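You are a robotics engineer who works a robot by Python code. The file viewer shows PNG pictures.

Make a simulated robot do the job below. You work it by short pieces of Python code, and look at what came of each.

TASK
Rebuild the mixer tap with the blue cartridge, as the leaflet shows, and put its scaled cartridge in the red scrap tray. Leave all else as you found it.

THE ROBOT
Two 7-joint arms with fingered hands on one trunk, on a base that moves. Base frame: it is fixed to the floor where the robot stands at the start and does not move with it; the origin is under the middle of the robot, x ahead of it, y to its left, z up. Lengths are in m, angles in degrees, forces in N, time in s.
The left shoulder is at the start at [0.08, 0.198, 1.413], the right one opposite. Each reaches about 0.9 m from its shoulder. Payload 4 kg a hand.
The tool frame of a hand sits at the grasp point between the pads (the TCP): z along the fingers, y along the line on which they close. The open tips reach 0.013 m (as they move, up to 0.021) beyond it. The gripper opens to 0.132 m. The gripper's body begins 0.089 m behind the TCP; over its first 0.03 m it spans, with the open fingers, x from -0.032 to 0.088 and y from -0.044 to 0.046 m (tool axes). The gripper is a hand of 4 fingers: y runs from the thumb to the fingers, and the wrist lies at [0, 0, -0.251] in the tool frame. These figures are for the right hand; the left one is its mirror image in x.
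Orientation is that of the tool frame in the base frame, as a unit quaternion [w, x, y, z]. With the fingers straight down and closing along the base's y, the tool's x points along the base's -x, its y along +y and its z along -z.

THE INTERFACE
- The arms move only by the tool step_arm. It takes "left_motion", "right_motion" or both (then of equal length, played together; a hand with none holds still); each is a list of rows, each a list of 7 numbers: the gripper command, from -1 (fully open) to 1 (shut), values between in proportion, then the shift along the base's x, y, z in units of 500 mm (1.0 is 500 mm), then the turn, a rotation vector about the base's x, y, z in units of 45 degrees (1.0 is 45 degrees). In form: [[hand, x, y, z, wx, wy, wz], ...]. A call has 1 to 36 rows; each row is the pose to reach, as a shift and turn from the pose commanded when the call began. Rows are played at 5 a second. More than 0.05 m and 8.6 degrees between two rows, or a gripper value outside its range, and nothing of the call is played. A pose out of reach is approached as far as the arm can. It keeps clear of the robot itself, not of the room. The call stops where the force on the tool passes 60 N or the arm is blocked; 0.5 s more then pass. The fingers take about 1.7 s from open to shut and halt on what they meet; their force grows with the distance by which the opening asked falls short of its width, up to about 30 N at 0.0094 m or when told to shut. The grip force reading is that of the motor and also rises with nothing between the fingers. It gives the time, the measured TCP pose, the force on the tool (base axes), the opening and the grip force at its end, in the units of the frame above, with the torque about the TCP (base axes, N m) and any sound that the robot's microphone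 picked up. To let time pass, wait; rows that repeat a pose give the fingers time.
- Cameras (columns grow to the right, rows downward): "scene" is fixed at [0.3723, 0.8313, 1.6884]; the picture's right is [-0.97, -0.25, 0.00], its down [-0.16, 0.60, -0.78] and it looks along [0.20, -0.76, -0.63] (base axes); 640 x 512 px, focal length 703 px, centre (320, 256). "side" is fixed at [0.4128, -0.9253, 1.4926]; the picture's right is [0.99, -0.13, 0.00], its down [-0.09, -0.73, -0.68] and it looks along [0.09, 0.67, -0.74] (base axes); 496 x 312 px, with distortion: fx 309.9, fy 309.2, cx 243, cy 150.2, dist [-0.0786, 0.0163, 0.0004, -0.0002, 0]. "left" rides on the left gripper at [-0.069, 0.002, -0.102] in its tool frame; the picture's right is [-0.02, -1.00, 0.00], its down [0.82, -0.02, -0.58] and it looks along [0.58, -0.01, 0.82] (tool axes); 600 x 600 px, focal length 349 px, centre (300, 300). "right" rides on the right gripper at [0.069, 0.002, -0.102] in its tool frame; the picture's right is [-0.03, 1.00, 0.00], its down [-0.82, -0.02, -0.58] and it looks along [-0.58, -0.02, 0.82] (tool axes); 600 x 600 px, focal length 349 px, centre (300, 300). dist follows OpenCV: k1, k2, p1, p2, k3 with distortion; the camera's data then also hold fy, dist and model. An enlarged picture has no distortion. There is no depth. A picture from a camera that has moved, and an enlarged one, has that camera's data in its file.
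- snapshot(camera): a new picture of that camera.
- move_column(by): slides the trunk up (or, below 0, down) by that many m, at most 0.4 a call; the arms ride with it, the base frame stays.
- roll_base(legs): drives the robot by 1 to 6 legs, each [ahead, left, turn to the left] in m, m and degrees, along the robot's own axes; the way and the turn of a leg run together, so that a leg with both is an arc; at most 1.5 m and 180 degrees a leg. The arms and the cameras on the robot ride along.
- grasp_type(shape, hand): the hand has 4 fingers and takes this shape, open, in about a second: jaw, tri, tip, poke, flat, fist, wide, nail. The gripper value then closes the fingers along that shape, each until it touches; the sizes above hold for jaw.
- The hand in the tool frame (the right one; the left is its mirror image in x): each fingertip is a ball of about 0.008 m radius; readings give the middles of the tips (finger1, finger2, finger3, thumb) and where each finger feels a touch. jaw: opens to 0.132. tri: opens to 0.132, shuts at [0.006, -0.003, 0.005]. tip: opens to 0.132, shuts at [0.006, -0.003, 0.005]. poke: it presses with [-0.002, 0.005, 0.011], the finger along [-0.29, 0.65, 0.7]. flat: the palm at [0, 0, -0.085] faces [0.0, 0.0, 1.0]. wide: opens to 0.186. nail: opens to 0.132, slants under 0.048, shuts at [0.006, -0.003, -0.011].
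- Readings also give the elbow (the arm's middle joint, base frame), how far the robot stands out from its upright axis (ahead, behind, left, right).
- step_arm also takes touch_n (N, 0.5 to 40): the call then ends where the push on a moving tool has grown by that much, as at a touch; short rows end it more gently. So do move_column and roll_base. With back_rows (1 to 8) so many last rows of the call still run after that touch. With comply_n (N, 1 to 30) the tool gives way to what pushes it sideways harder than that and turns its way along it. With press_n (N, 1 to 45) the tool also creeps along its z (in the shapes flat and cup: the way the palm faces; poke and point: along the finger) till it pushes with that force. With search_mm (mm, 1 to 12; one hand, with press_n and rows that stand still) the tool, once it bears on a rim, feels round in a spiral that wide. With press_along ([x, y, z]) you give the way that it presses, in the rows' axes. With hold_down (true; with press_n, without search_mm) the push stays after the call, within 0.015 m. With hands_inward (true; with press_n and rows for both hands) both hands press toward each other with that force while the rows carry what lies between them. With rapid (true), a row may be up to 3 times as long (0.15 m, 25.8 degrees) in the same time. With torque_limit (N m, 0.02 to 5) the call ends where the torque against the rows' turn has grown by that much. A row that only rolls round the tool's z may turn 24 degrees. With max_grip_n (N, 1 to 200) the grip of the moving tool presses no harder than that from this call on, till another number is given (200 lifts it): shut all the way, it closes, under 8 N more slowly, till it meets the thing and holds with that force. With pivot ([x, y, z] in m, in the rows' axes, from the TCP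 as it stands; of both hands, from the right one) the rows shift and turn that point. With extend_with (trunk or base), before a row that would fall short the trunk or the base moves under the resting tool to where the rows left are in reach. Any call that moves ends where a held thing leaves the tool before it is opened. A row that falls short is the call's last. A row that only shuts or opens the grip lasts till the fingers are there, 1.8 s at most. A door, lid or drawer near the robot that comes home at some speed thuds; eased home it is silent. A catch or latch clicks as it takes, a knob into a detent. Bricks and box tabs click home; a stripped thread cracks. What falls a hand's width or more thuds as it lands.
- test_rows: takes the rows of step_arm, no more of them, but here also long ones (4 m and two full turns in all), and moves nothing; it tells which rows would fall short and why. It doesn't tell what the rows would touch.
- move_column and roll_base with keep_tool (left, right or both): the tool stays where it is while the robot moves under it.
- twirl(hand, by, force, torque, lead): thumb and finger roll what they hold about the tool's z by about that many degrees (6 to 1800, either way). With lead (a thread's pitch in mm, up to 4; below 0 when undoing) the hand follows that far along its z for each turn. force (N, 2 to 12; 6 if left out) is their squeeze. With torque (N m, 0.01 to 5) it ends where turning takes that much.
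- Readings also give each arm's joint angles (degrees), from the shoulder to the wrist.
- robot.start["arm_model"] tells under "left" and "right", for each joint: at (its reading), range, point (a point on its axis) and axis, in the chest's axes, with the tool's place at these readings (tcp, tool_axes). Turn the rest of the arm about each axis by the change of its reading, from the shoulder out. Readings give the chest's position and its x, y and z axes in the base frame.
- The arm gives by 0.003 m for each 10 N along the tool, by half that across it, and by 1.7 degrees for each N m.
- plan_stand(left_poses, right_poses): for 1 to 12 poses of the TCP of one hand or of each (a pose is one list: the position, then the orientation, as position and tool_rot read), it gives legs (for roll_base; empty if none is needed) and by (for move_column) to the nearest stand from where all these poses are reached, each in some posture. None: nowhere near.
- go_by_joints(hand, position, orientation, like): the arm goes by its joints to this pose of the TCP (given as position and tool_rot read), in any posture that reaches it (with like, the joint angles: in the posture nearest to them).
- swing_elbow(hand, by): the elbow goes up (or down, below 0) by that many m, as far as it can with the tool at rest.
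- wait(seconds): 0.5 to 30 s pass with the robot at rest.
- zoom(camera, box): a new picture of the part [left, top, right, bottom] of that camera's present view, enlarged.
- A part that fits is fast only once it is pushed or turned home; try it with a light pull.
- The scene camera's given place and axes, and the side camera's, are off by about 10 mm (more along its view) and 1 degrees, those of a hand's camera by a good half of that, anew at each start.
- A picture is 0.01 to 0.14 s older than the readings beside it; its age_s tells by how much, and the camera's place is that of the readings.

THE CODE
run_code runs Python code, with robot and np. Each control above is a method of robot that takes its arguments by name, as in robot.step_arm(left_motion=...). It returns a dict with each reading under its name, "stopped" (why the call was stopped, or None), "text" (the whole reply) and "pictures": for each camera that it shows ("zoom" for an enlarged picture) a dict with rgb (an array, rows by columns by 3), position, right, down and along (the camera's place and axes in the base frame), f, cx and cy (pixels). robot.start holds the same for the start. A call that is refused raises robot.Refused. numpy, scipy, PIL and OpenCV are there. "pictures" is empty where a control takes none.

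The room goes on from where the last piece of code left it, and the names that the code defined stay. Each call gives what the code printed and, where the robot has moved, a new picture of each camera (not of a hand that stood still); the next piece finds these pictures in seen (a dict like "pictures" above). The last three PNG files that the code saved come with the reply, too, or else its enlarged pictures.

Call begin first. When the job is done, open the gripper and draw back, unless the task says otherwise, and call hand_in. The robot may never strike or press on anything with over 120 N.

Request:
begin()

```text
The code runs in /workdir/runs/start0.
t: 0.0
left_position: [0.4839, -0.0547, 0.9407]
left_tool_rot: [0.001, 0.001, 1.0, 0.0]
left_contact_force: [-0.4, 0.0, 0.5]
left_wrist_torque: [0.01, 0.01, -0.01]
left_finger_gap: 0.1321
left_gripper_force: 0.1
left_shape: jaw
left_fingertips: [[-0.0182, 0.0739, 0.0048], [0.018, 0.0739, 0.0053], [0.0181, -0.0745, 0.0039], [-0.0186, -0.0743, 0.0055]]
left_joint angles: [-31.9, 26.3, -2.9, 86.6, 124.5, 142.0, -113.6]
left_elbow: [0.228, 0.1057, 1.1243]
right_position: [0.2964, -0.3511, 0.9976]
right_tool_rot: [-0.001, 0.001, 1.0, 0.002]
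right_contact_force: [-0.3, -1.1, -0.3]
right_wrist_torque: [0.04, 0.02, 0.01]
right_finger_gap: 0.1319
right_gripper_force: 0.0
right_shape: jaw
right_fingertips: [[0.018, 0.0744, 0.0051], [-0.0175, 0.0744, 0.0049], [-0.0186, -0.0746, 0.0047], [0.0179, -0.0743, 0.0052]]
right_joint angles: [35.2, -41.3, 60.0, 99.2, 106.4, 163.2, -18.8]
right_elbow: [0.0605, -0.184, 1.1394]
trunk travel left (down, up): [-0.822, 0.018]
robot x, y, heading: [0.0003, 0.0011, 0.0]
stands out: [0.578, 0.275, 0.29, 0.433]
chest position: [0.0009, -0.0011, 1.413]
chest axes: [[1.0, 0.0, -0.0016], [0.0, 1.0, 0.001], [0.0016, -0.001, 1.0]]
at 0 s; pictures: scene, right, left, side
```

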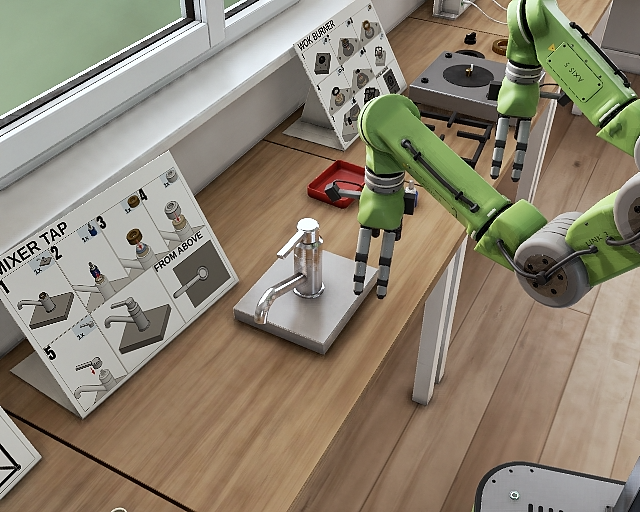

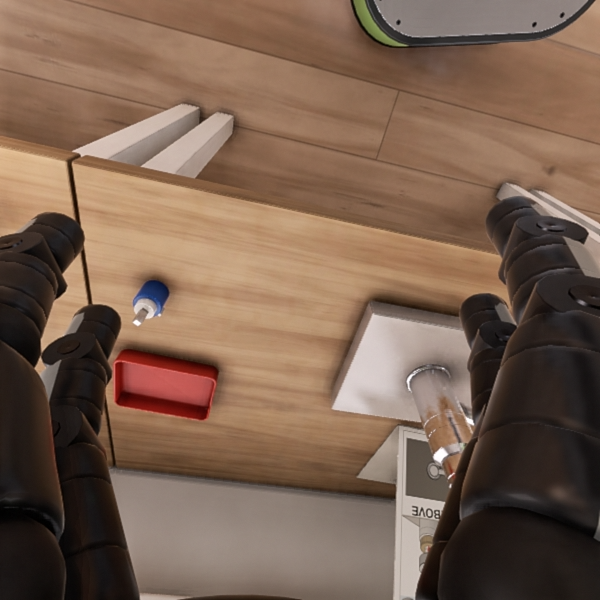

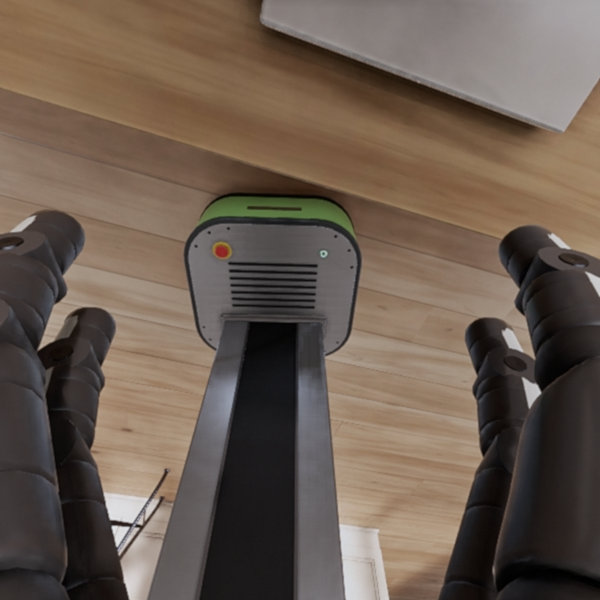

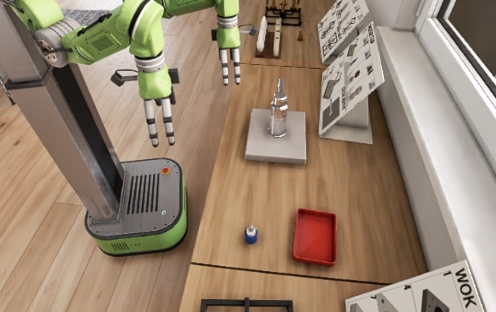

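```python
import numpy as np
from PIL import Image
print(robot.start.keys())
def save(p,name):
    Image.fromarray(np.asarray(p['rgb']).astype(np.uint8)).save(name)
r=robot.zoom(camera='scene',box=[0,140,250,430]); save(r['pictures']['zoom'],'a.png'); print(r['text']); print(r['pictures']['zoom']['rgb'].shape)
r=robot.zoom(camera='scene',box=[220,200,400,360]); save(r['pictures']['zoom'],'b.png')
r=robot.zoom(camera='side',box=[220,60,360,280]); save(r['pictures']['zoom'],'c.png')
for k,v in robot.start['pictures'].items(): print(k,{a:b for a,b in v.items() if a!='rgb'})
print(robot.start['arm_model'])
```

```text
dict_keys(['stopped', 'text', 't', 'left_position', 'left_tool_rot', 'left_contact_force', 'left_wrist_torque', 'left_finger_gap', 'left_gripper_force', 'left_shape', 'left_fingertips', 'left_joint angles', 'left_elbow', 'right_position', 'right_tool_rot', 'right_contact_force', 'right_wrist_torque', 'right_finger_gap', 'right_gripper_force', 'right_shape', 'right_fingertips', 'right_joint angles', 'right_elbow', 'trunk travel left (down, up)', 'robot x, y, heading', 'stands out', 'chest position', 'chest axes', 'pictures', 'arm_model'])
1.77 times; it has an f, cx and cy of its own
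(512, 640, 3)
scene {'position': array([0.3723, 0.8313, 1.6884]), 'right': array([-0.9675, -0.253 ,  0.    ]), 'down': array([-0.1582,  0.6049, -0.7804]), 'along': array([ 0.1974, -0.755 , -0.6252]), 'f': 703.4, 'cx': 320.0, 'cy': 256.0, 'age_s': 0.025}
right {'position': array([ 0.2283, -0.3489,  1.0995]), 'right': array([0.0252, 0.9997, 0.001 ]), 'down': array([ 0.8167, -0.0211,  0.5767]), 'along': array([ 0.5765, -0.0138, -0.817 ]), 'f': 349.0, 'cx': 300.0, 'cy': 300.0, 'age_s': 0.02}
left {'position': array([ 0.5515, -0.0531,  1.0408]), 'right': array([ 2.460e-02, -9.997e-01, -1.000e-04]), 'down': array([-0.8156, -0.0202,  0.5782]), 'along': array([-0.5781, -0.0141, -0.8159]), 'f': 349.0, 'cx': 300.0, 'cy': 300.0, 'age_s': 0.034}
side {'position': array([ 0.4128, -0.9253,  1.4926]), 'right': array([ 0.9917, -0.1286,  0.    ]), 'down': array([-0.0947, -0.7305, -0.6763]), 'along': array([ 0.087 ,  0.6707, -0.7366]), 'f': 309.9, 'cx': 243.0, 'cy': 150.2, 'fy': 309.2, 'dist': array([-0.0786,  0.0163,  0.0004, -0.0002,  0.    ]), 'model': 'radial', 'age_s': 0.03}
{'left': {'at': [-31.91, 26.3, -2.85, 86.58, 124.54, 142.04, -113.61], 'range': [[-107.0, 107.0], [-66.0, 124.0], [-26.0, 95.0], [2.0, 147.0], [-164.0, 164.0], [-164.0, 164.0], [-172.0, 172.0]], 'point': [[0.0776, 0.199, 0.1001], [0.0778, 0.1989, 0.0001], [0.1412, 0.1594, -0.1503], [0.2262, 0.1065, -0.2899], [0.3145, 0.0515, -0.2901], [0.4799, -0.0515, -0.2187], [0.4801, -0.0517, -0.2887]], 'axis': [[-0.0016, 0.001, 1.0], [-0.5286, -0.8489, 0.0], [-0.5286, -0.8489, 0.0], [-0.5286, -0.8489, 0.0], [-0.797, 0.4963, -0.3442], [-0.3475, 0.7947, 0.4976], [-0.0027, 0.0021, 1.0]], 'slides': [False, False, False, False, False, False, False], 'tcp': [0.4806, -0.052, -0.4701], 'tool_axes': [[-1.0, 0.0007, -0.0027], [0.0007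, 1.0, -0.0021], [0.0027, -0.0021, -1.0]]}, 'right': {'at': [35.25, -41.27, 59.96, 99.23, 106.44, 163.23, -18.82], 'range': [[-107.0, 107.0], [-66.0, 124.0], [-26.0, 95.0], [2.0, 147.0], [-164.0, 164.0], [-164.0, 164.0], [-172.0, 172.0]], 'point': [[0.0776, -0.1961, 0.1005], [0.0778, -0.1962, 0.0004], [-0.0125, -0.1324, -0.126], [0.0596, -0.1833, -0.2734], [0.1438, -0.2428, -0.2593], [0.2933, -0.3485, -0.1618], [0.2935, -0.3486, -0.2318]], 'axis': [[0.0016, -0.001, -1.0], [-0.5771, -0.8167, -0.0001], [-0.5771, -0.8167, -0.0001], [-0.5771, -0.8167, -0.0001], [0.7209, -0.5095, 0.4699], [0.8207, -0.2798, -0.4981], [0.0022, -0.001, -1.0]], 'slides': [False, False, False, False, False, False, False], 'tcp': [0.2939, -0.3487, -0.4131], 'tool_axes': [[-1.0, 0.0, -0.0022], [0.0, 1.0, -0.001], [0.0022, -0.001, -1.0]]}}
at 0 s; pictures: a.png, b.png, c.png
```

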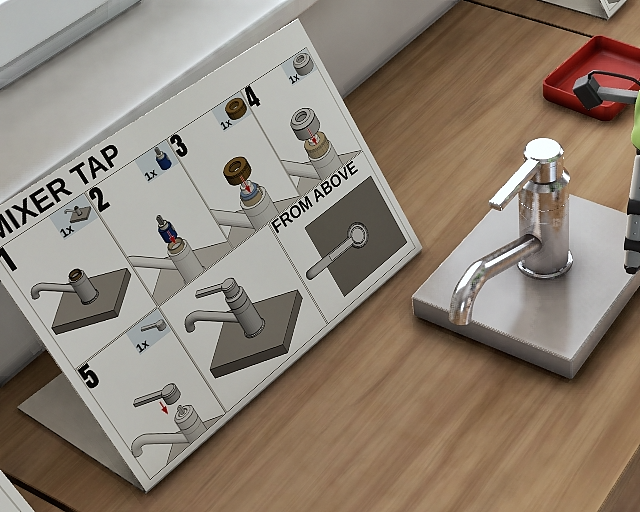

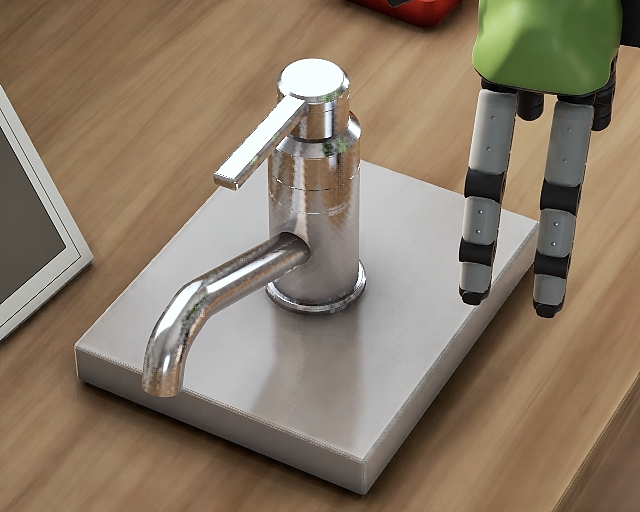

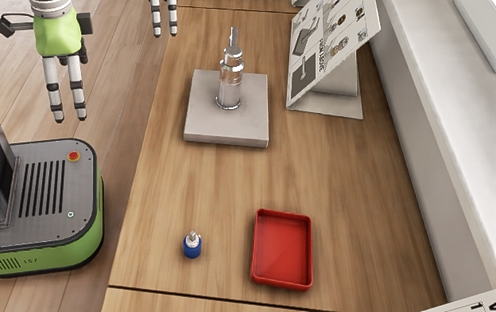

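```python
r=robot.zoom(camera='scene',box=[70,150,210,290]); save(r['pictures']['zoom'],'a.png')
r=robot.zoom(camera='scene',box=[0,220,130,340]); save(r['pictures']['zoom'],'b.png')
r=robot.zoom(camera='scene',box=[40,240,240,420]); save(r['pictures']['zoom'],'c.png')
```

```text
at 0 s; pictures: a.png, b.png, c.png
```

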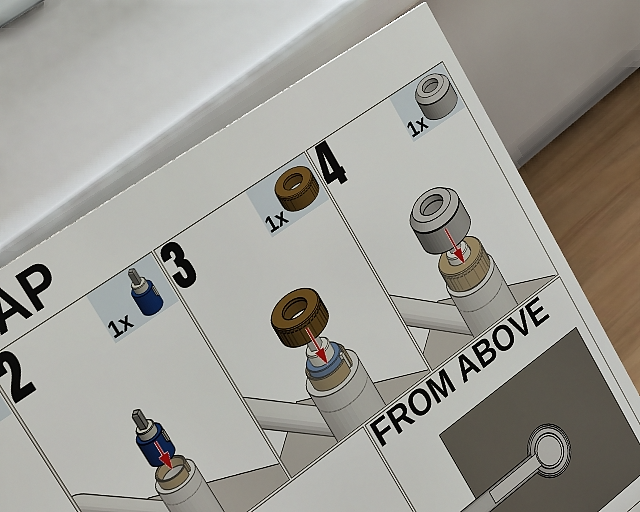

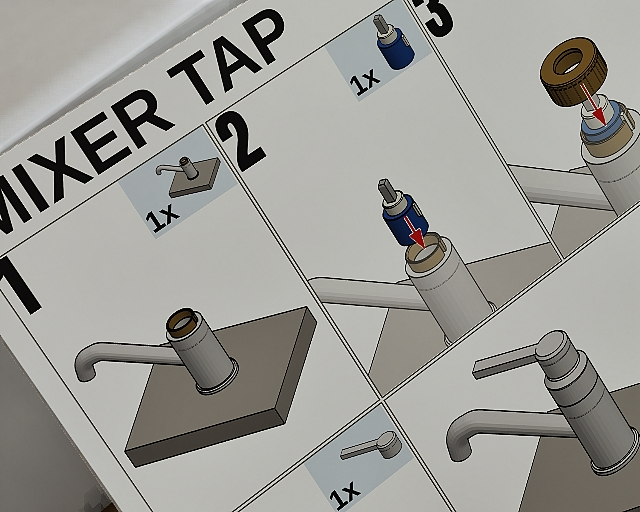

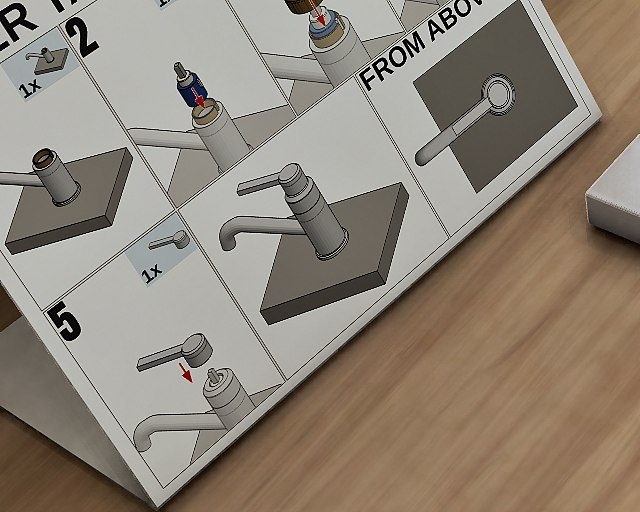

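```python
r=robot.zoom(camera='scene',box=[65,245,135,305]); save(r['pictures']['zoom'],'a.png')
r=robot.zoom(camera='scene',box=[115,195,205,275]); save(r['pictures']['zoom'],'b.png')
r=robot.zoom(camera='right',box=[100,255,200,355]); save(r['pictures']['zoom'],'c.png')
```

```text
at 0 s; pictures: a.png, b.png, c.png
```

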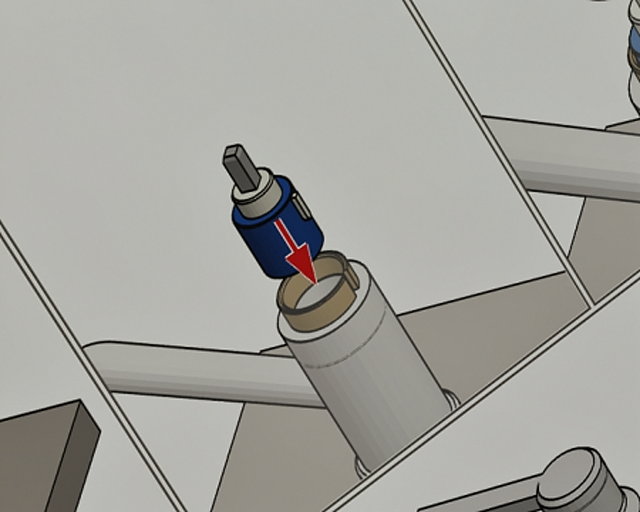

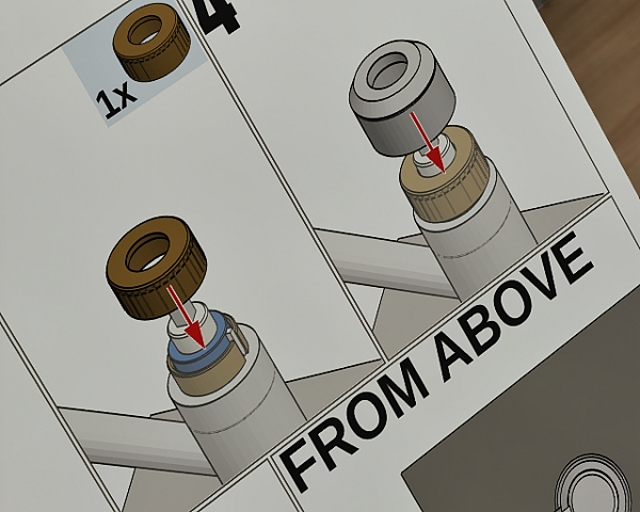

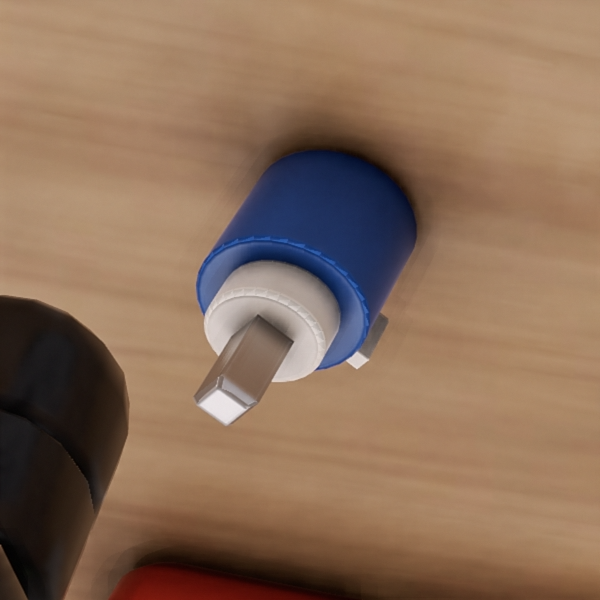

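```python
import cv2
from scipy.spatial.transform import Rotation as Rot
from PIL import ImageDraw
def ray(p,u,v):
    if 'dist' in p and p.get('dist') is not None and np.any(np.array(p['dist'])!=0):
        K=np.array([[p['f'],0,p['cx']],[0,p.get('fy',p['f']),p['cy']],[0,0,1.]])
        x,y=cv2.undistortPoints(np.array([[[u,v]]],float),K,np.array(p['dist'],float))[0,0]
    else:
        x=(u-p['cx'])/p['f']; y=(v-p['cy'])/p.get('fy',p['f'])
    d=np.array(p['right'])*x+np.array(p['down'])*y+np.array(p['along'])
    return np.array(p['position'],float),d/np.linalg.norm(d)
def tri(*obs):
    A=np.zeros((3,3));b=np.zeros(3);rs=[ray(*o) for o in obs]
    for o,d in rs:
        M=np.eye(3)-np.outer(d,d);A+=M;b+=M@o
    X=np.linalg.solve(A,b)
    return X,[round(float(np.linalg.norm(np.cross(X-o,d))),4) for o,d in rs]
def onz(p,u,v,z):
    o,d=ray(p,u,v);return o+d*(z-o[2])/d[2]
def proj(p,X):
    q=np.array(X)-np.array(p['position']);z=q@p['along']
    return np.array([p['cx']+p['f']*(q@p['right'])/z,p['cy']+p.get('fy',p['f'])*(q@p['down'])/z])
def Z(cam,box,name=None):
    p=robot.zoom(camera=cam,box=[int(round(b)) for b in box])['pictures']['zoom']
    if name: save(p,name)
    return p
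np.set_printoptions(precision=4,suppress=True)
z1=Z('side',[240,72,320,172],'a.png')
z2=Z('side',[225,200,345,275],'b.png')
z3=Z('right',[320,280,520,480],'c.png')
z4=Z('scene',[220,200,400,360]); z5=Z('right',[100,255,200,355])
for z in (z1,z2,z3): print({a:b for a,b in z.items() if a!='rgb'})
```

```text
{'position': array([ 0.4128, -0.9253,  1.4926]), 'right': array([ 0.9917, -0.1286,  0.    ]), 'down': array([-0.0947, -0.7305, -0.6763]), 'along': array([ 0.087 ,  0.6707, -0.7366]), 'f': 954.3, 'cx': 132.7, 'cy': 243.9, 'age_s': 0.03}
{'position': array([ 0.4128, -0.9253,  1.4926]), 'right': array([ 0.9917, -0.1286,  0.    ]), 'down': array([-0.0947, -0.7305, -0.6763]), 'along': array([ 0.087 ,  0.6707, -0.7366]), 'f': 1242.3, 'cx': 75.6, 'cy': -200.6, 'age_s': 0.03}
{'position': array([ 0.2283, -0.3489,  1.0995]), 'right': array([0.0252, 0.9997, 0.001 ]), 'down': array([ 0.8167, -0.0211,  0.5767]), 'along': array([ 0.5765, -0.0138, -0.817 ]), 'f': 1047.1, 'cx': -60.0, 'cy': 60.0, 'age_s': 0.02}
at 0 s; pictures: a.png, b.png, c.png
```

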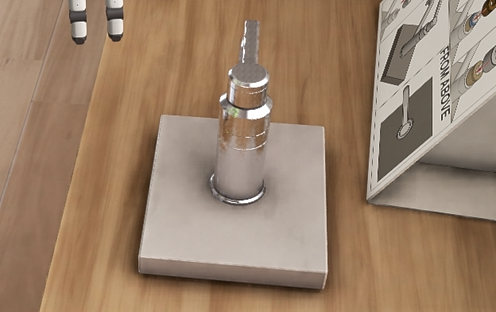

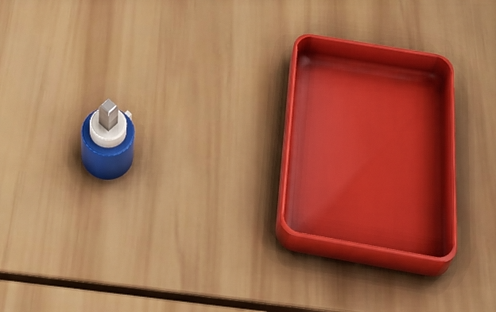

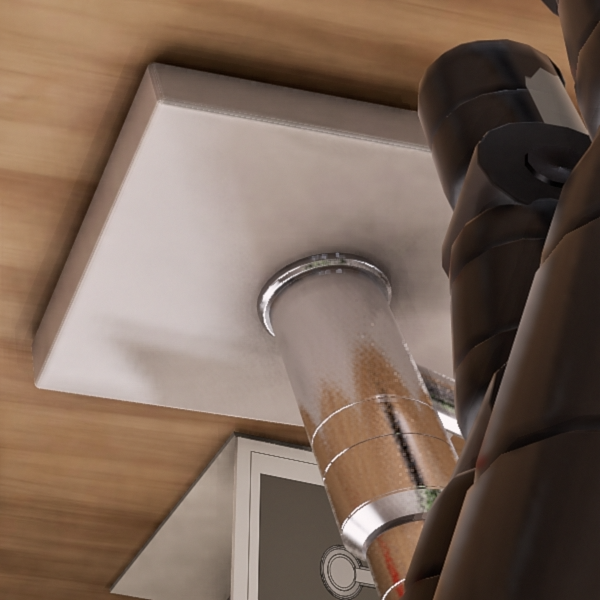

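```python
S=robot.start['pictures']
print('tap top',tri((z4,314,77),(z1,248,73)))
print('lever tip',tri((z4,226,177),(z1,252,21)))
print('plate near-right corner',tri((z4,539,222),(z1,139,258),(z3,160,102)))
print('plate far-right corner',tri((z1,326,274),(z3,36,386)))
print('plate near-left',tri((z4,365,463),(z1,161,115)))
print('plate far-left',tri((z4,76,347),(z1,324,127)))
print('plate near-right bottom',tri((z1,139,273),(z3,153,63)))
print('stem top',tri((z2,108,105),(z5,221,407)))
print('tray corners',tri((z2,297,36),(S['right'],218,368)),tri((z2,453,58),(S['right'],208,419)),tri((z2,455,260),(S['right'],114,403)),tri((z2,279,232),(S['right'],118,352)))
```

```text
tap top (array([ 0.6422, -0.1802,  0.9155]), [0.0184, 0.0184])
lever tip (array([ 0.6668, -0.0849,  0.9101]), [0.0179, 0.0179])
plate near-right corner (array([ 0.5147, -0.2685,  0.7529]), [0.0252, 0.0107, 0.0159])
plate far-right corner (array([ 0.6953, -0.3092,  0.7419]), [0.0004, 0.0004])
plate near-left (array([ 0.5774, -0.0442,  0.7538]), [0.0164, 0.0164])
plate far-left (array([ 0.7681, -0.0885,  0.755 ]), [0.018, 0.018])
plate near-right bottom (array([ 0.5059, -0.2587,  0.7126]), [0.0004, 0.0004])
stem top (array([ 0.4812, -0.5438,  0.7835]), [0.0023, 0.0023])
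tray corners (array([ 0.6246, -0.4805,  0.7253]), [0.0074, 0.0074]) (array([ 0.7281, -0.5144,  0.7366]), [0.0027, 0.0027]) (array([ 0.6787, -0.654 ,  0.7415]), [0.0044, 0.0044]) (array([ 0.5782, -0.6188,  0.7314]), [0.0046, 0.0046])
at 0 s; pictures: none, as the robot has not moved
```

```python
last=dict(robot.start)
grip={'left':-1.0,'right':-1.0}
def q2R(q): return Rot.from_quat([q[1],q[2],q[3],q[0]])
def R2q(R):
    x,y,z,w=R.as_quat(); return [float(w),float(x),float(y),float(z)]
Rdown=q2R([0,0,1,0])
def Ry(yaw): return Rot.from_euler('z',yaw,degrees=True)*Rdown
def pose(h): return np.array(last[h+'_position'],float),q2R(last[h+'_tool_rot'])
def yaw_of(h):
    return (pose(h)[1]*Rdown.inv()).as_euler('ZYX',degrees=True)
def upd(r):
    global last
    for k,v in r.items():
        if k!='pictures': last[k]=v
    return r
def show(h,r=None):
    r=r or last
    print(h,'t',r['t'],'p',r[h+'_position'],'ypr',np.round(yaw_of(h),1),'F',r[h+'_contact_force'],'T',r[h+'_wrist_torque'],'gap',r[h+'_finger_gap'],'gf',r[h+'_gripper_force'],'stop',r.get('stopped'))
def g_of(gap): return float(np.clip(1-2*gap/0.132,-1,1))
def mkrows(dp,rv,g,step=0.03,astep=7,n=None,hold=0):
    dp=np.array(dp,float);rv=np.array(rv,float)
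    if n is None: n=max(1,int(np.ceil(np.linalg.norm(dp)/step-1e-9)),int(np.ceil(np.linalg.norm(rv)/astep-1e-9)))
    rows=[[float(g)]+list(map(float,dp*(i/n)/0.5))+list(map(float,rv*(i/n)/45)) for i in range(1,n+1)]
    return rows+[rows[-1]]*hold
def rel(h,dp=(0,0,0),rv=(0,0,0),g=None,step=0.03,astep=7,n=None,hold=0,quiet=False,**kw):
    if g is not None: grip[h]=g
    r=upd(robot.step_arm(**{h+'_motion':mkrows(dp,rv,grip[h],step,astep,n,hold)},**kw))
    if not quiet: show(h)
    return r
def delta(h,p=None,R=None):
    p0,R0=pose(h)
    dp=np.zeros(3) if p is None else np.array(p,float)-p0
    rv=np.zeros(3) if R is None else np.degrees((R*R0.inv()).as_rotvec())
    return dp,rv
def goto(h,p=None,R=None,**kw):
    dp,rv=delta(h,p,R); return rel(h,dp,rv,**kw)
def test(h,p=None,R=None):
    dp,rv=delta(h,p,R)
    r=robot.test_rows(**{h+'_motion':mkrows(dp,rv,grip[h],0.04,8)}); print(r['text']); return r
test('left',[0.40,0.22,1.05],Ry(0))
test('right',[0.62,-0.18,0.98],Ry(0))
test('right',[0.62,-0.18,0.84],Ry(0))
test('right',[0.48,-0.54,0.74],Ry(0))
test('right',[0.65,-0.56,0.75],Ry(0))
P=lambda p,y: list(p)+R2q(Ry(y))
r=robot.plan_stand(right_poses=[P([0.63,-0.18,0.84],0),P([0.63,-0.18,1.0],0),P([0.48,-0.54,0.74],0),P([0.65,-0.56,0.75],0),P([0.63,-0.38,0.73],0)]); print(r['text'])
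```

```text
every row is in reach
left fingertips at the last pose, as now bent (base frame): [[0.417, 0.296, 1.046], [0.381, 0.296, 1.046], [0.381, 0.148, 1.046], [0.417, 0.148, 1.046]]
every row is in reach
right fingertips at the last pose, as now bent (base frame): [[0.601, -0.105, 0.976], [0.637, -0.105, 0.976], [0.638, -0.253, 0.976], [0.602, -0.253, 0.976]]
every row is in reach
right fingertips at the last pose, as now bent (base frame): [[0.601, -0.105, 0.836], [0.637, -0.105, 0.836], [0.638, -0.253, 0.836], [0.602, -0.253, 0.836]]
right hand would fall short: row 10 (row 10: the arm is stretched; short by 0.026 m and 0.0 degrees; the last pose is in reach with the trunk moved by -0.15 m; with extend_with the robot looks for a place from which the rows are in reach)
right fingertips at the last pose, as now bent (base frame): [[0.461, -0.465, 0.736], [0.497, -0.465, 0.736], [0.498, -0.613, 0.736], [0.462, -0.613, 0.736]]
right hand would fall short: row 9, 10, 11, 12 (row 9: the arm is stretched; short by 0.022 m and 0.0 degrees; no clear posture reaches the last pose from here; it does with the base 0.1 m ahead and 0.0 to the left and the trunk moved by -0.3; with extend_with the robot looks for a place from which the rows are in reach)
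right fingertips at the last pose, as now bent (base frame): [[0.631, -0.485, 0.746], [0.667, -0.485, 0.746], [0.668, -0.633, 0.746], [0.632, -0.633, 0.746]]
legs: [[0.375, -0.15, 0.0]]
by: 0.0
at 0 s; pictures: scene, side
```

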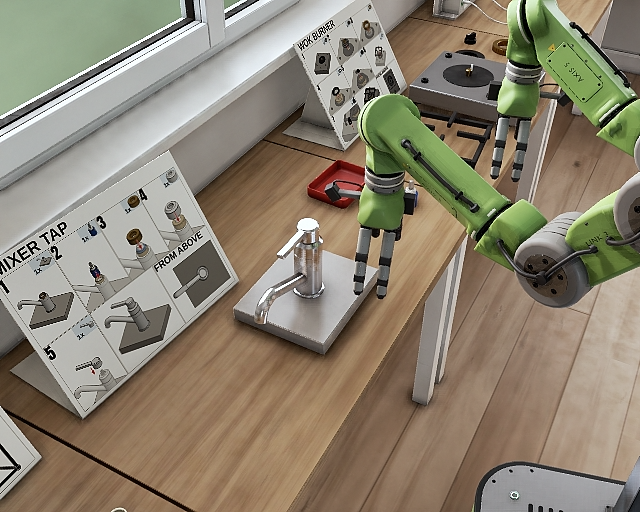

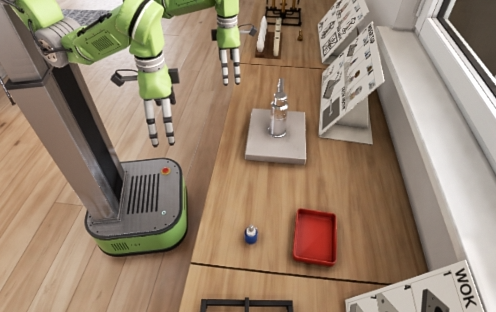

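```python
goto('left',[0.42,-0.03,1.05]); goto('left',[0.33,0.25,1.10])
goto('right',[0.32,-0.33,1.10])
r=upd(robot.roll_base(legs=[[0.11,-0.15,-14]])); print(r['text'])
```

```text
left t 1.6 p [0.4196, -0.0295, 1.0504] ypr [-0.1 -0.1  0. ] F [-0.1, 0.0, 0.9] T [-0.01, -0.01, 0.0] gap 0.1321 gf 0.0 stop None
left t 3.9 p [0.373, 0.1097, 1.0734] ypr [-0.1 -0.5 -0.1] F [-0.5, 1.0, -0.7] T [0.05, 0.0, 0.04] gap 0.1321 gf 0.1 stop None
right t 5.2 p [0.2963, -0.3499, 0.9994] ypr [-0.1  0.1  0.2] F [1.0, 0.0, 0.2] T [0.02, 0.01, 0.02] gap 0.1319 gf 0.0 stop None
t: 7.3
left_position: [0.4821, -0.1474, 1.0741]
left_tool_rot: [0.003, 0.122, 0.993, 0.0]
left_contact_force: [0.1, -0.5, 0.8]
left_wrist_torque: [0.0, -0.01, 0.03]
left_finger_gap: 0.1321
left_gripper_force: 0.1
left_shape: jaw
left_fingertips: [[-0.0182, 0.0739, 0.0048], [0.018, 0.0739, 0.0053], [0.0181, -0.0745, 0.0039], [-0.0186, -0.0743, 0.0055]]
left_joint angles: [-16.6, -48.6, 93.3, 73.9, 105.2, 164.5, -148.2]
left_elbow: [0.2316, -0.0004, 1.2123]
right_position: [0.2967, -0.5756, 0.9978]
right_tool_rot: [-0.002, 0.122, 0.992, 0.001]
right_contact_force: [0.2, 0.4, 0.1]
right_wrist_torque: [0.0, 0.0, 0.03]
right_finger_gap: 0.1319
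right_gripper_force: 0.0
right_shape: jaw
right_fingertips: [[0.018, 0.0744, 0.0051], [-0.0175, 0.0744, 0.0049], [-0.0186, -0.0746, 0.0047], [0.0179, -0.0743, 0.0052]]
right_joint angles: [35.1, -40.7, 58.9, 99.5, 106.7, 162.9, -18.4]
right_elbow: [0.1056, -0.3558, 1.1405]
trunk travel left (down, up): [-0.826, 0.014]
robot x, y, heading: [0.0915, -0.1607, -13.9]
stands out: [0.468, 0.275, 0.299, 0.434]
chest position: [0.0938, -0.165, 1.4158]
chest axes: [[0.9704, -0.2414, -0.0017], [0.2414, 0.9704, 0.002], [0.0011, -0.0023, 1.0]]
at 7 s; pictures: scene, right, left, side
```

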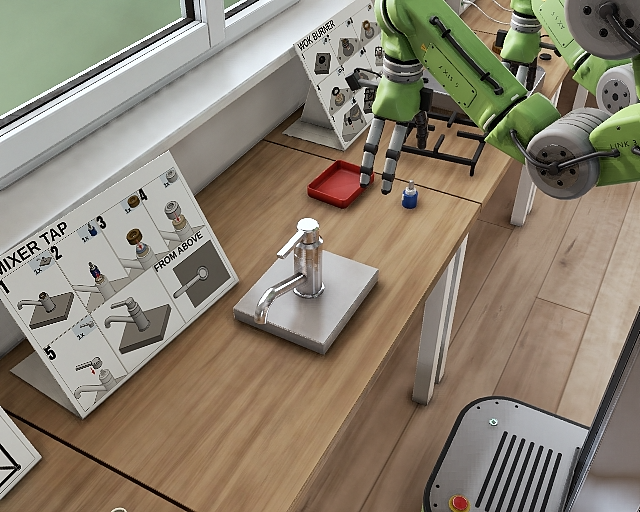

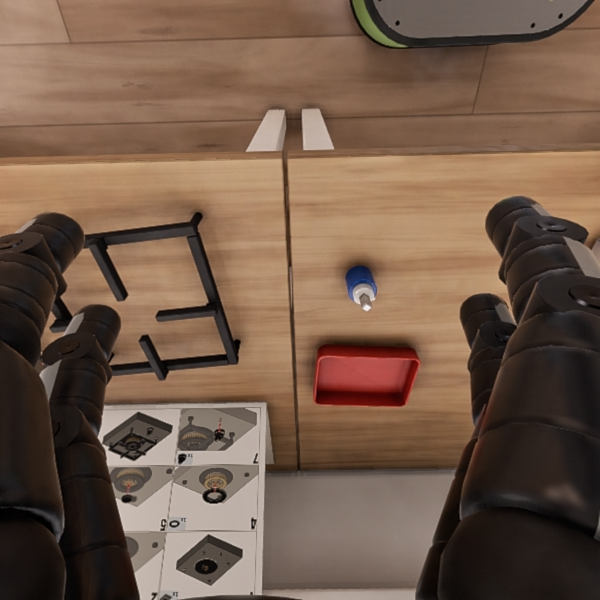

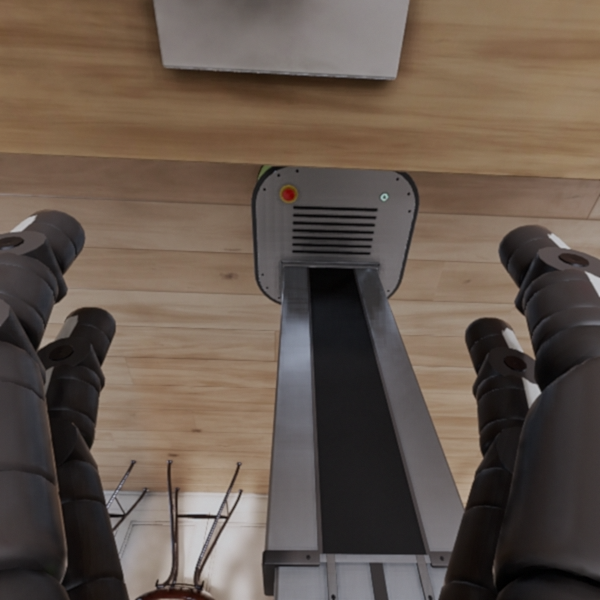

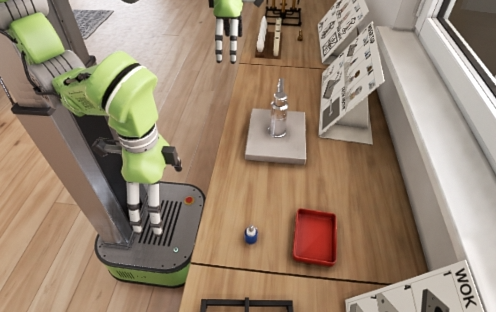

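```python
from scipy.optimize import least_squares
AM=robot.start['arm_model']
def fk(h,q,chest=None,ax=None):
    m=AM[h];R=np.eye(3);t=np.zeros(3);pts=[]
    for i in range(7):
        a=np.array(m['axis'][i]);a=a/np.linalg.norm(a);p=np.array(m['point'][i])
        pts.append(R@p+t)
        Ri=Rot.from_rotvec(a*np.radians(q[i]-m['at'][i])).as_matrix()
        t=t+R@(p-Ri@p);R=R@Ri
    P=R@np.array(m['tcp'])+t;Rt=R@np.array(m['tool_axes']).T
    c=np.array(last['chest position']) if chest is None else np.array(chest)
    A=np.array(last['chest axes']).T if ax is None else ax
    return c+A@P,Rot.from_matrix(A@Rt),[c+A@x for x in pts]
for h in ('left','right'):
    p,R,_=fk(h,last[h+'_joint angles']);print(p,pose(h)[0],np.degrees((R*pose(h)[1].inv()).as_rotvec()))
def ik(h,p,R,q0=None,chest=None,ax=None):
    rg=np.array(AM[h]['range']);q0=np.array(last[h+'_joint angles'] if q0 is None else q0,float)
    q0=np.clip(q0,rg[:,0]+3,rg[:,1]-3)
    def f(q):
        P,Rr,_=fk(h,q,chest,ax)
        return np.r_[(P-p)*1000,np.degrees((Rr*R.inv()).as_rotvec())*3,(q-q0)*0.002]
    s=least_squares(f,q0,bounds=(rg[:,0]+2,rg[:,1]-2),max_nfev=60)
    return np.round(s.x,0),round(float(np.linalg.norm(s.fun[:6])),1)
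c0=np.array(last['chest position'])
for dz in (0,-0.08,-0.15):
    print('dz',dz)
    for p in ([0.63,-0.18,0.80],[0.63,-0.18,1.02],[0.48,-0.54,0.73],[0.48,-0.54,0.95],[0.65,-0.56,0.74],[0.63,-0.38,0.72]):
        print(p,*ik('right',np.array(p),Ry(-14),chest=c0+[0,0,dz]))
```

```text
[ 0.4798 -0.1453  1.0739] [ 0.4821 -0.1474  1.0741] [-0.0885 -0.0311  0.0317]
[ 0.2946 -0.5729  0.9986] [ 0.2967 -0.5756  0.9978] [-0.0185 -0.1333  0.0694]
dz 0
[0.63, -0.18, 0.8] [-35.  56. -12.  19. 160.  72. 105.] 4.9
[0.63, -0.18, 1.02] [-35.  33.  19.  58. 124. 143.  69.] 0.0
[0.48, -0.54, 0.73] [ 11.   7.  14.  52. 155.  87.  54.] 0.0
[0.48, -0.54, 0.95] [ 11.  -6.  36.  82. 121. 146.  20.] 0.0
[0.65, -0.56, 0.74] [  5.  50. -12.  21. 162.  58.  71.] 38.4
[0.63, -0.38, 0.72] [-14.  46. -12.  21. 162.  60.  89.] 19.9
dz -0.08
[0.63, -0.18, 0.8] [-35.  36.   9.  42. 147. 105.  92.] 0.0
[0.63, -0.18, 1.02] [-35.  31.  36.  50. 108. 162.  52.] 0.0
[0.48, -0.54, 0.73] [ 11.  -2.  24.  67. 146. 107.  45.] 0.0
[0.48, -0.54, 0.95] [ 11. -15.  65.  68. 108. 162.   7.] 0.0
[0.65, -0.56, 0.74] [  5.  58. -12.  19. 159.  74.  64.] 6.5
[0.63, -0.38, 0.72] [-13.  33.   5.  38. 153.  90.  77.] 0.0
dz -0.15
[0.63, -0.18, 0.8] [-35.  32.  16.  52. 137. 124.  82.] 0.0
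[0.63, -0.18, 1.02] [-35.  32.  59.  27. 108. 162.  52.] 0.0
[0.48, -0.54, 0.73] [ 11.  -5.  30.  76. 136. 125.  35.] 0.0
[0.48, -0.54, 0.95] [ 11. -22.  93.  47. 108. 162.   7.] 1.6
[0.65, -0.56, 0.74] [  5.  41.   7.  38. 148. 103.  52.] 0.0
[0.63, -0.38, 0.72] [-13.  24.  15.  51. 144. 110.  68.] 0.0
at 7 s; pictures: none, as the robot has not moved
```

```python
goto('left',[0.45,0.0,1.0]); goto('left',[0.36,0.20,0.93])
r=upd(robot.move_column(by=-0.10)); show('left'); show('right')
goto('right',[0.45,-0.40,0.95])
goto('right',[0.56,-0.18,0.97])
print(last['right_joint angles'],last['chest position'])
```

```text
left t 9.6 p [0.4579, -0.027, 1.0148] ypr [-14.   -0.5  -0.1] F [-0.3, -0.3, 0.3] T [0.0, 0.01, -0.01] gap 0.1321 gf 0.1 stop None
left t 9.9 p [0.4571, -0.0263, 1.0145] ypr [-14.   -0.5  -0.1] F [-0.3, 0.3, 0.1] T [-0.05, 0.03, -0.01] gap 0.1321 gf 0.0 stop None
left t 11.7 p [0.4561, -0.0249, 0.9148] ypr [-14.   -0.5  -0.1] F [-0.1, 0.3, 0.5] T [0.05, 0.01, 0.02] gap 0.1321 gf 0.0 stop None
right t 11.7 p [0.2938, -0.5729, 0.899] ypr [-14.    0.1  -0. ] F [0.3, -0.5, 0.8] T [-0.01, -0.01, -0.02] gap 0.1319 gf 0.0 stop None
right t 12.8 p [0.312, -0.5582, 0.9039] ypr [-14.    0.1  -0. ] F [0.1, 1.0, 0.0] T [-0.03, -0.01, -0.02] gap 0.1319 gf 0.0 stop None
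right t 13.2 p [0.3125, -0.5546, 0.904] ypr [-13.9   0.2  -0. ] F [-1.2, 0.6, 0.0] T [-0.02, 0.01, -0.02] gap 0.1319 gf 0.1 stop None
[29.6, -40.6, 58.3, 100.5, 104.7, 165.0, -14.9] [0.0929, -0.1629, 1.3191]
at 13 s; pictures: scene, right, left, side
```

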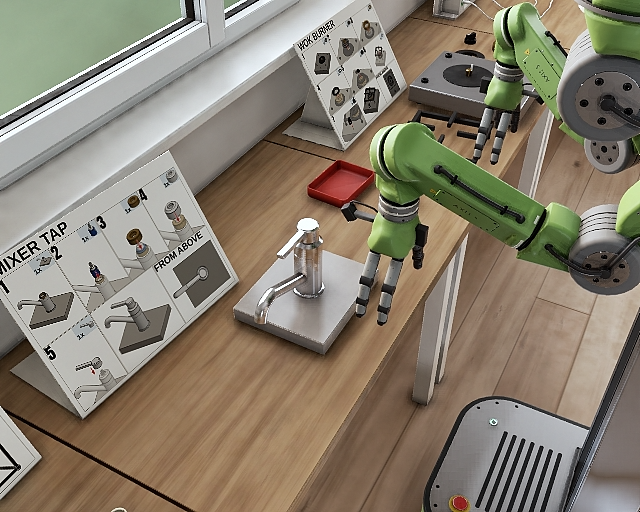

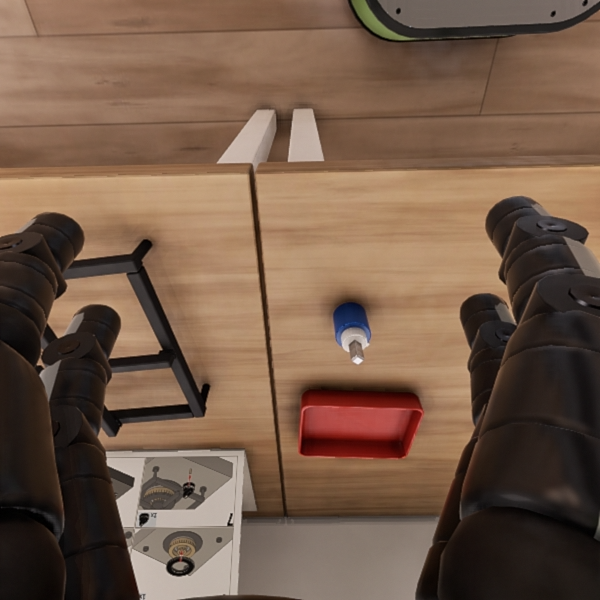

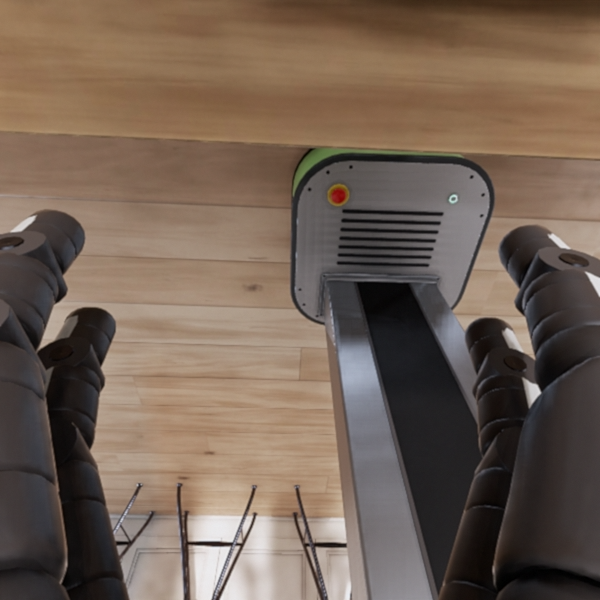

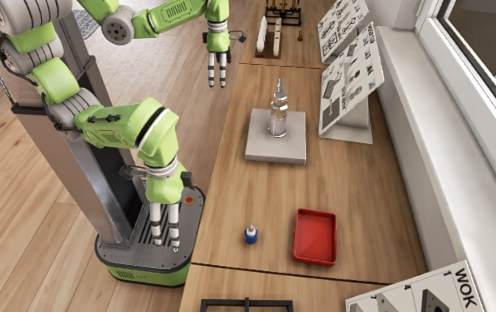

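```python
print(last['text'])
test('right',[0.45,-0.50,0.88]); test('left',[0.42,0.02,0.83]);test('left',[0.36,0.2,0.83])
```

```text
t: 13.2
left_position: [0.4565, -0.0253, 0.9146]
left_tool_rot: [0.004, 0.122, 0.993, -0.001]
left_contact_force: [-1.0, 0.3, 1.0]
left_wrist_torque: [0.02, -0.03, 0.02]
left_finger_gap: 0.1321
left_gripper_force: 0.2
left_shape: jaw
left_fingertips: [[-0.0182, 0.0739, 0.0048], [0.018, 0.0739, 0.0053], [0.0181, -0.0745, 0.0039], [-0.0186, -0.0743, 0.0055]]
left_joint angles: [5.9, -58.0, 75.9, 94.7, 121.0, 146.8, -155.1]
left_elbow: [0.1641, 0.0208, 1.083]
right_position: [0.3125, -0.5546, 0.904]
right_tool_rot: [-0.002, 0.121, 0.993, 0.0]
right_contact_force: [-1.2, 0.6, 0.0]
right_wrist_torque: [-0.02, 0.01, -0.02]
right_finger_gap: 0.1319
right_gripper_force: 0.1
right_shape: jaw
right_fingertips: [[0.018, 0.0744, 0.0051], [-0.0175, 0.0744, 0.0049], [-0.0186, -0.0746, 0.0047], [0.0179, -0.0743, 0.0052]]
right_joint angles: [29.6, -40.6, 58.3, 100.5, 104.7, 165.0, -14.9]
right_elbow: [0.1034, -0.3552, 1.0443]
right hand out of reach, approached as far as the arm can: row 1 (row 1: the arm would meet the robot's body; short by 0.025 m and 0.0 degrees)
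right joints allow a turn about the tool's z of: [180.0, 0.0]
trunk travel left (down, up): [-0.726, 0.114]
robot x, y, heading: [0.0914, -0.1605, -13.9]
stands out: [0.414, 0.275, 0.305, 0.41]
chest position: [0.0929, -0.1629, 1.3191]
chest axes: [[0.9705, -0.2413, -0.0006], [0.2413, 0.9705, 0.0002], [0.0005, -0.0004, 1.0]]
every row is in reach
right fingertips at the last pose, as now bent (base frame): [[0.451, -0.424, 0.876], [0.486, -0.433, 0.876], [0.45, -0.576, 0.875], [0.415, -0.567, 0.876]]
left hand would fall short: row 1, 2, 3 (row 1: the arm would meet the robot's body; short by 0.034 m and 0.0 degrees; another posture of the arm reaches the last pose; with extend_with the robot looks for a place from which the rows are in reach)
left fingertips at the last pose, as now bent (base frame): [[0.456, 0.088, 0.825], [0.421, 0.096, 0.825], [0.385, -0.047, 0.825], [0.42, -0.056, 0.825]]
left hand would fall short: row 1, 2, 3, 4, 5, 6, 7 (row 1: the arm would meet the robot's body; short by 0.037 m and 0.0 degrees; another posture of the arm reaches the last pose; with extend_with the robot looks for a place from which the rows are in reach)
left fingertips at the last pose, as now bent (base frame): [[0.396, 0.268, 0.825], [0.361, 0.276, 0.825], [0.325, 0.133, 0.825], [0.36, 0.124, 0.825]]
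at 13 s; pictures: scene, side
```

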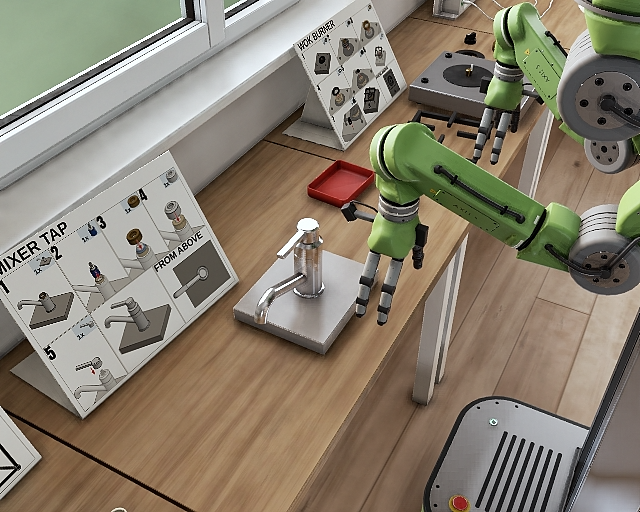

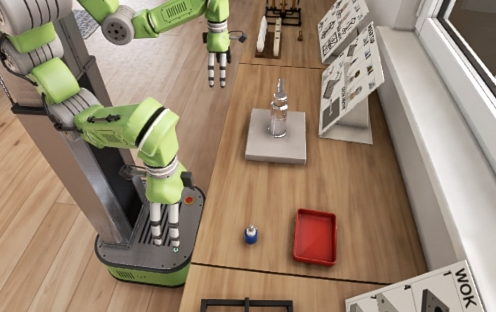

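```python
class Short(Exception): pass
KNOWN=('t:','left_','right_','trunk travel','robot x','stands out','chest ')
def extra(r): return [l for l in r['text'].split('\n') if not l.startswith(KNOWN)]
def rel(h,dp=(0,0,0),rv=(0,0,0),g=None,step=0.03,astep=7,n=None,hold=0,quiet=False,strict=True,**kw):
    if g is not None: grip[h]=g
    r=upd(robot.step_arm(**{h+'_motion':mkrows(dp,rv,grip[h],step,astep,n,hold)},**kw))
    if not quiet: show(h)
    ex=extra(r)
    if ex: print('   >>',ex)
    if strict and ('out of reach' in r['text'] or (r['stopped'] and 'touch_n' not in kw and 'torque_limit' not in kw and 'search_mm' not in kw)): raise Short(str(r['stopped']))
    return r
goto('right',[0.45,-0.55,0.88])
goto('left',[0.53,0.0,0.92])
goto('left',[0.56,0.18,0.92])
goto('left',[0.47,0.33,0.90],Ry(20))
goto('left',[0.30,0.42,0.85],Ry(50))
print(last['left_joint angles'],last['right_joint angles'])
```

```text
right t 14.8 p [0.4505, -0.5488, 0.8826] ypr [-14.    0.2   0.1] F [0.6, 0.0, 0.2] T [-0.01, 0.03, -0.03] gap 0.1319 gf 0.1 stop None
   >> ["right joints allow a turn about the tool's z of: [170.0, -200.0]"]
left t 15.4 p [0.4566, -0.0244, 0.9147] ypr [-14.   -0.5  -0.1] F [-0.3, 1.0, 0.3] T [-0.03, 0.0, 0.03] gap 0.1321 gf 0.1 stop None
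   >> ["left hand out of reach, approached as far as the arm can: row 1 (row 1: the arm would meet the robot's body; short by 0.025 m and 0.0 degrees)", "left joints allow a turn about the tool's z of: [10.0, -340.0]"]
Traceback (most recent call last):
  File "code11", line 13, in <module>
    goto('left',[0.53,0.0,0.92])
    ~~~~^^^^^^^^^^^^^^^^^^^^^^^^
  File "code6", line 38, in goto
    dp,rv=delta(h,p,R); return rel(h,dp,rv,**kw)
                               ~~~^^^^^^^^^^^^^^
  File "code11", line 10, in rel
    if strict and ('out of reach' in r['text'] or (r['stopped'] and 'touch_n' not in kw and 'torque_limit' not in kw and 'search_mm' not in kw)): raise Short(str(r['stopped']))
                                                                                                                                                  ^^^^^^^^^^^^^^^^^^^^^^^^^^^^^^
Short: None
at 15 s; pictures: scene, right, side
```

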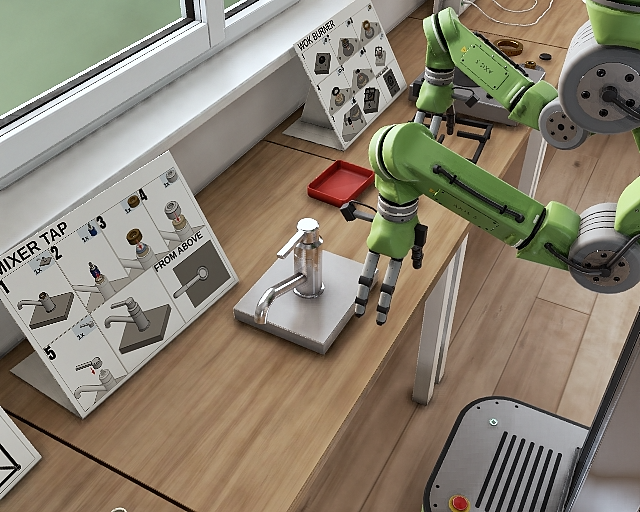

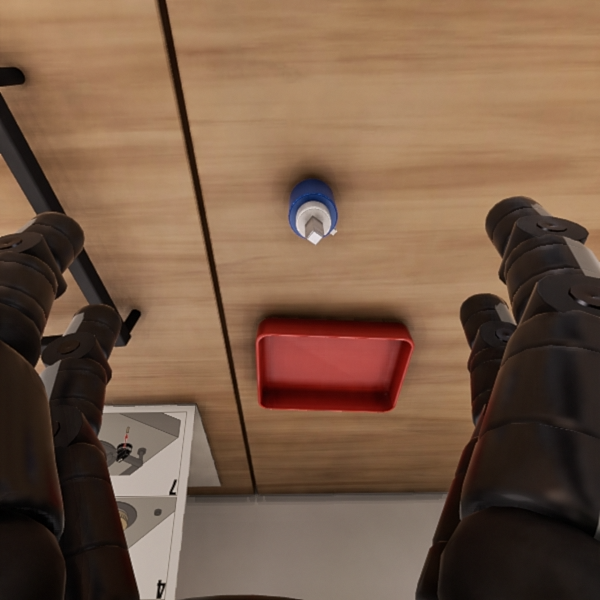

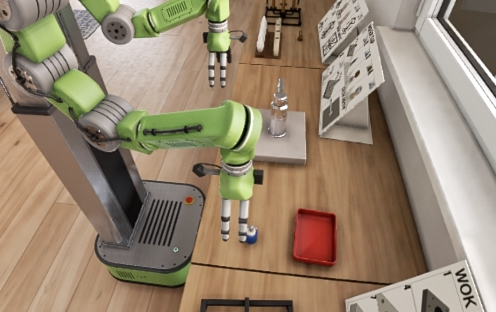

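```python
for p in ([0.52,-0.05,0.93],[0.50,-0.08,0.93],[0.47,-0.05,0.97],[0.52,-0.035,0.90]):
    test('left',p)
print(ik('left',np.array([0.33,0.42,0.86]),Ry(50),q0=[80,10,20,70,140,110,-100]))
print(ik('left',np.array([0.52,0.20,0.92]),Ry(10),q0=[50,10,20,70,140,110,-100]))
```

```text
every row is in reach
left fingertips at the last pose, as now bent (base frame): [[0.557, 0.017, 0.925], [0.522, 0.026, 0.925], [0.486, -0.118, 0.925], [0.521, -0.126, 0.925]]
every row is in reach
left fingertips at the last pose, as now bent (base frame): [[0.537, -0.013, 0.925], [0.502, -0.004, 0.925], [0.466, -0.148, 0.925], [0.501, -0.156, 0.925]]
every row is in reach
left fingertips at the last pose, as now bent (base frame): [[0.507, 0.017, 0.965], [0.472, 0.026, 0.965], [0.436, -0.118, 0.965], [0.471, -0.126, 0.965]]
every row is in reach
left fingertips at the last pose, as now bent (base frame): [[0.557, 0.032, 0.895], [0.522, 0.041, 0.895], [0.486, -0.103, 0.895], [0.521, -0.111, 0.895]]
(array([  89.,   -6.,   49.,   64.,  130.,  134., -164.]), 0.0)
(array([  46.,  -31.,   77.,   65.,  123.,  144., -169.]), 0.0)
at 15 s; pictures: scene, side
```

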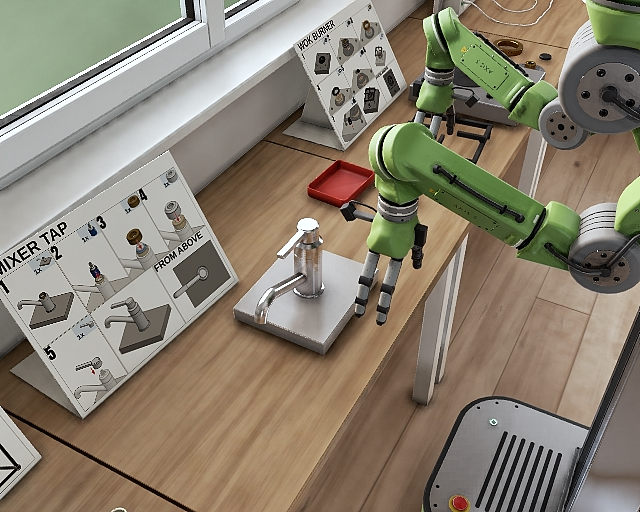

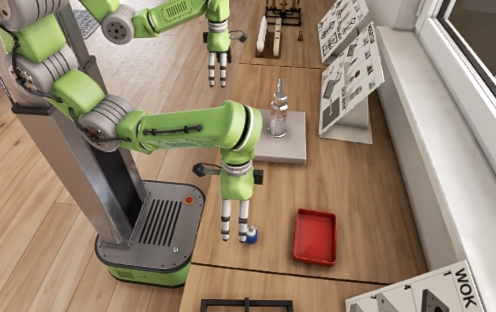

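```python
goto('left',[0.53,-0.04,0.93])
print(last['left_joint angles'])
goto('left',[0.57,0.12,0.93],Ry(30))
goto('left',[0.48,0.32,0.92],Ry(80))
goto('left',[0.28,0.45,0.85],Ry(120))
print(last['left_joint angles'])
```

```text
left t 16.5 p [0.532, -0.0405, 0.9295] ypr [-13.9  -0.1  -0.1] F [-0.4, -0.3, 0.1] T [0.01, -0.03, 0.03] gap 0.1321 gf 0.0 stop None
   >> ["left joints allow a turn about the tool's z of: [20.0, -340.0]"]
[4.8, -42.0, 79.5, 74.3, 122.1, 145.4, -152.9]
left t 18.8 p [0.569, 0.12, 0.9306] ypr [29.8 -0.2 -0.1] F [0.0, 0.8, 0.3] T [-0.02, 0.04, 0.02] gap 0.1321 gf 0.0 stop None
   >> ["left joints allow a turn about the tool's z of: [40.0, -320.0]"]
left t 21.2 p [0.4791, 0.3204, 0.9196] ypr [80.  -0.1  0.1] F [-0.5, -0.4, 0.2] T [-0.02, 0.01, 0.03] gap 0.1321 gf 0.0 stop None
   >> ["left joints allow a turn about the tool's z of: [70.0, -300.0]"]
left t 23.6 p [0.2822, 0.4491, 0.8504] ypr [120.2  -0.1  -0.2] F [-0.2, -0.4, -0.4] T [-0.01, 0.02, 0.02] gap 0.1321 gf 0.0 stop None
   >> ["left joints allow a turn about the tool's z of: [80.0, -280.0]"]
[95.8, -0.7, 42.9, 60.9, 133.8, 129.0, -98.0]
at 24 s; pictures: scene, left, side
```

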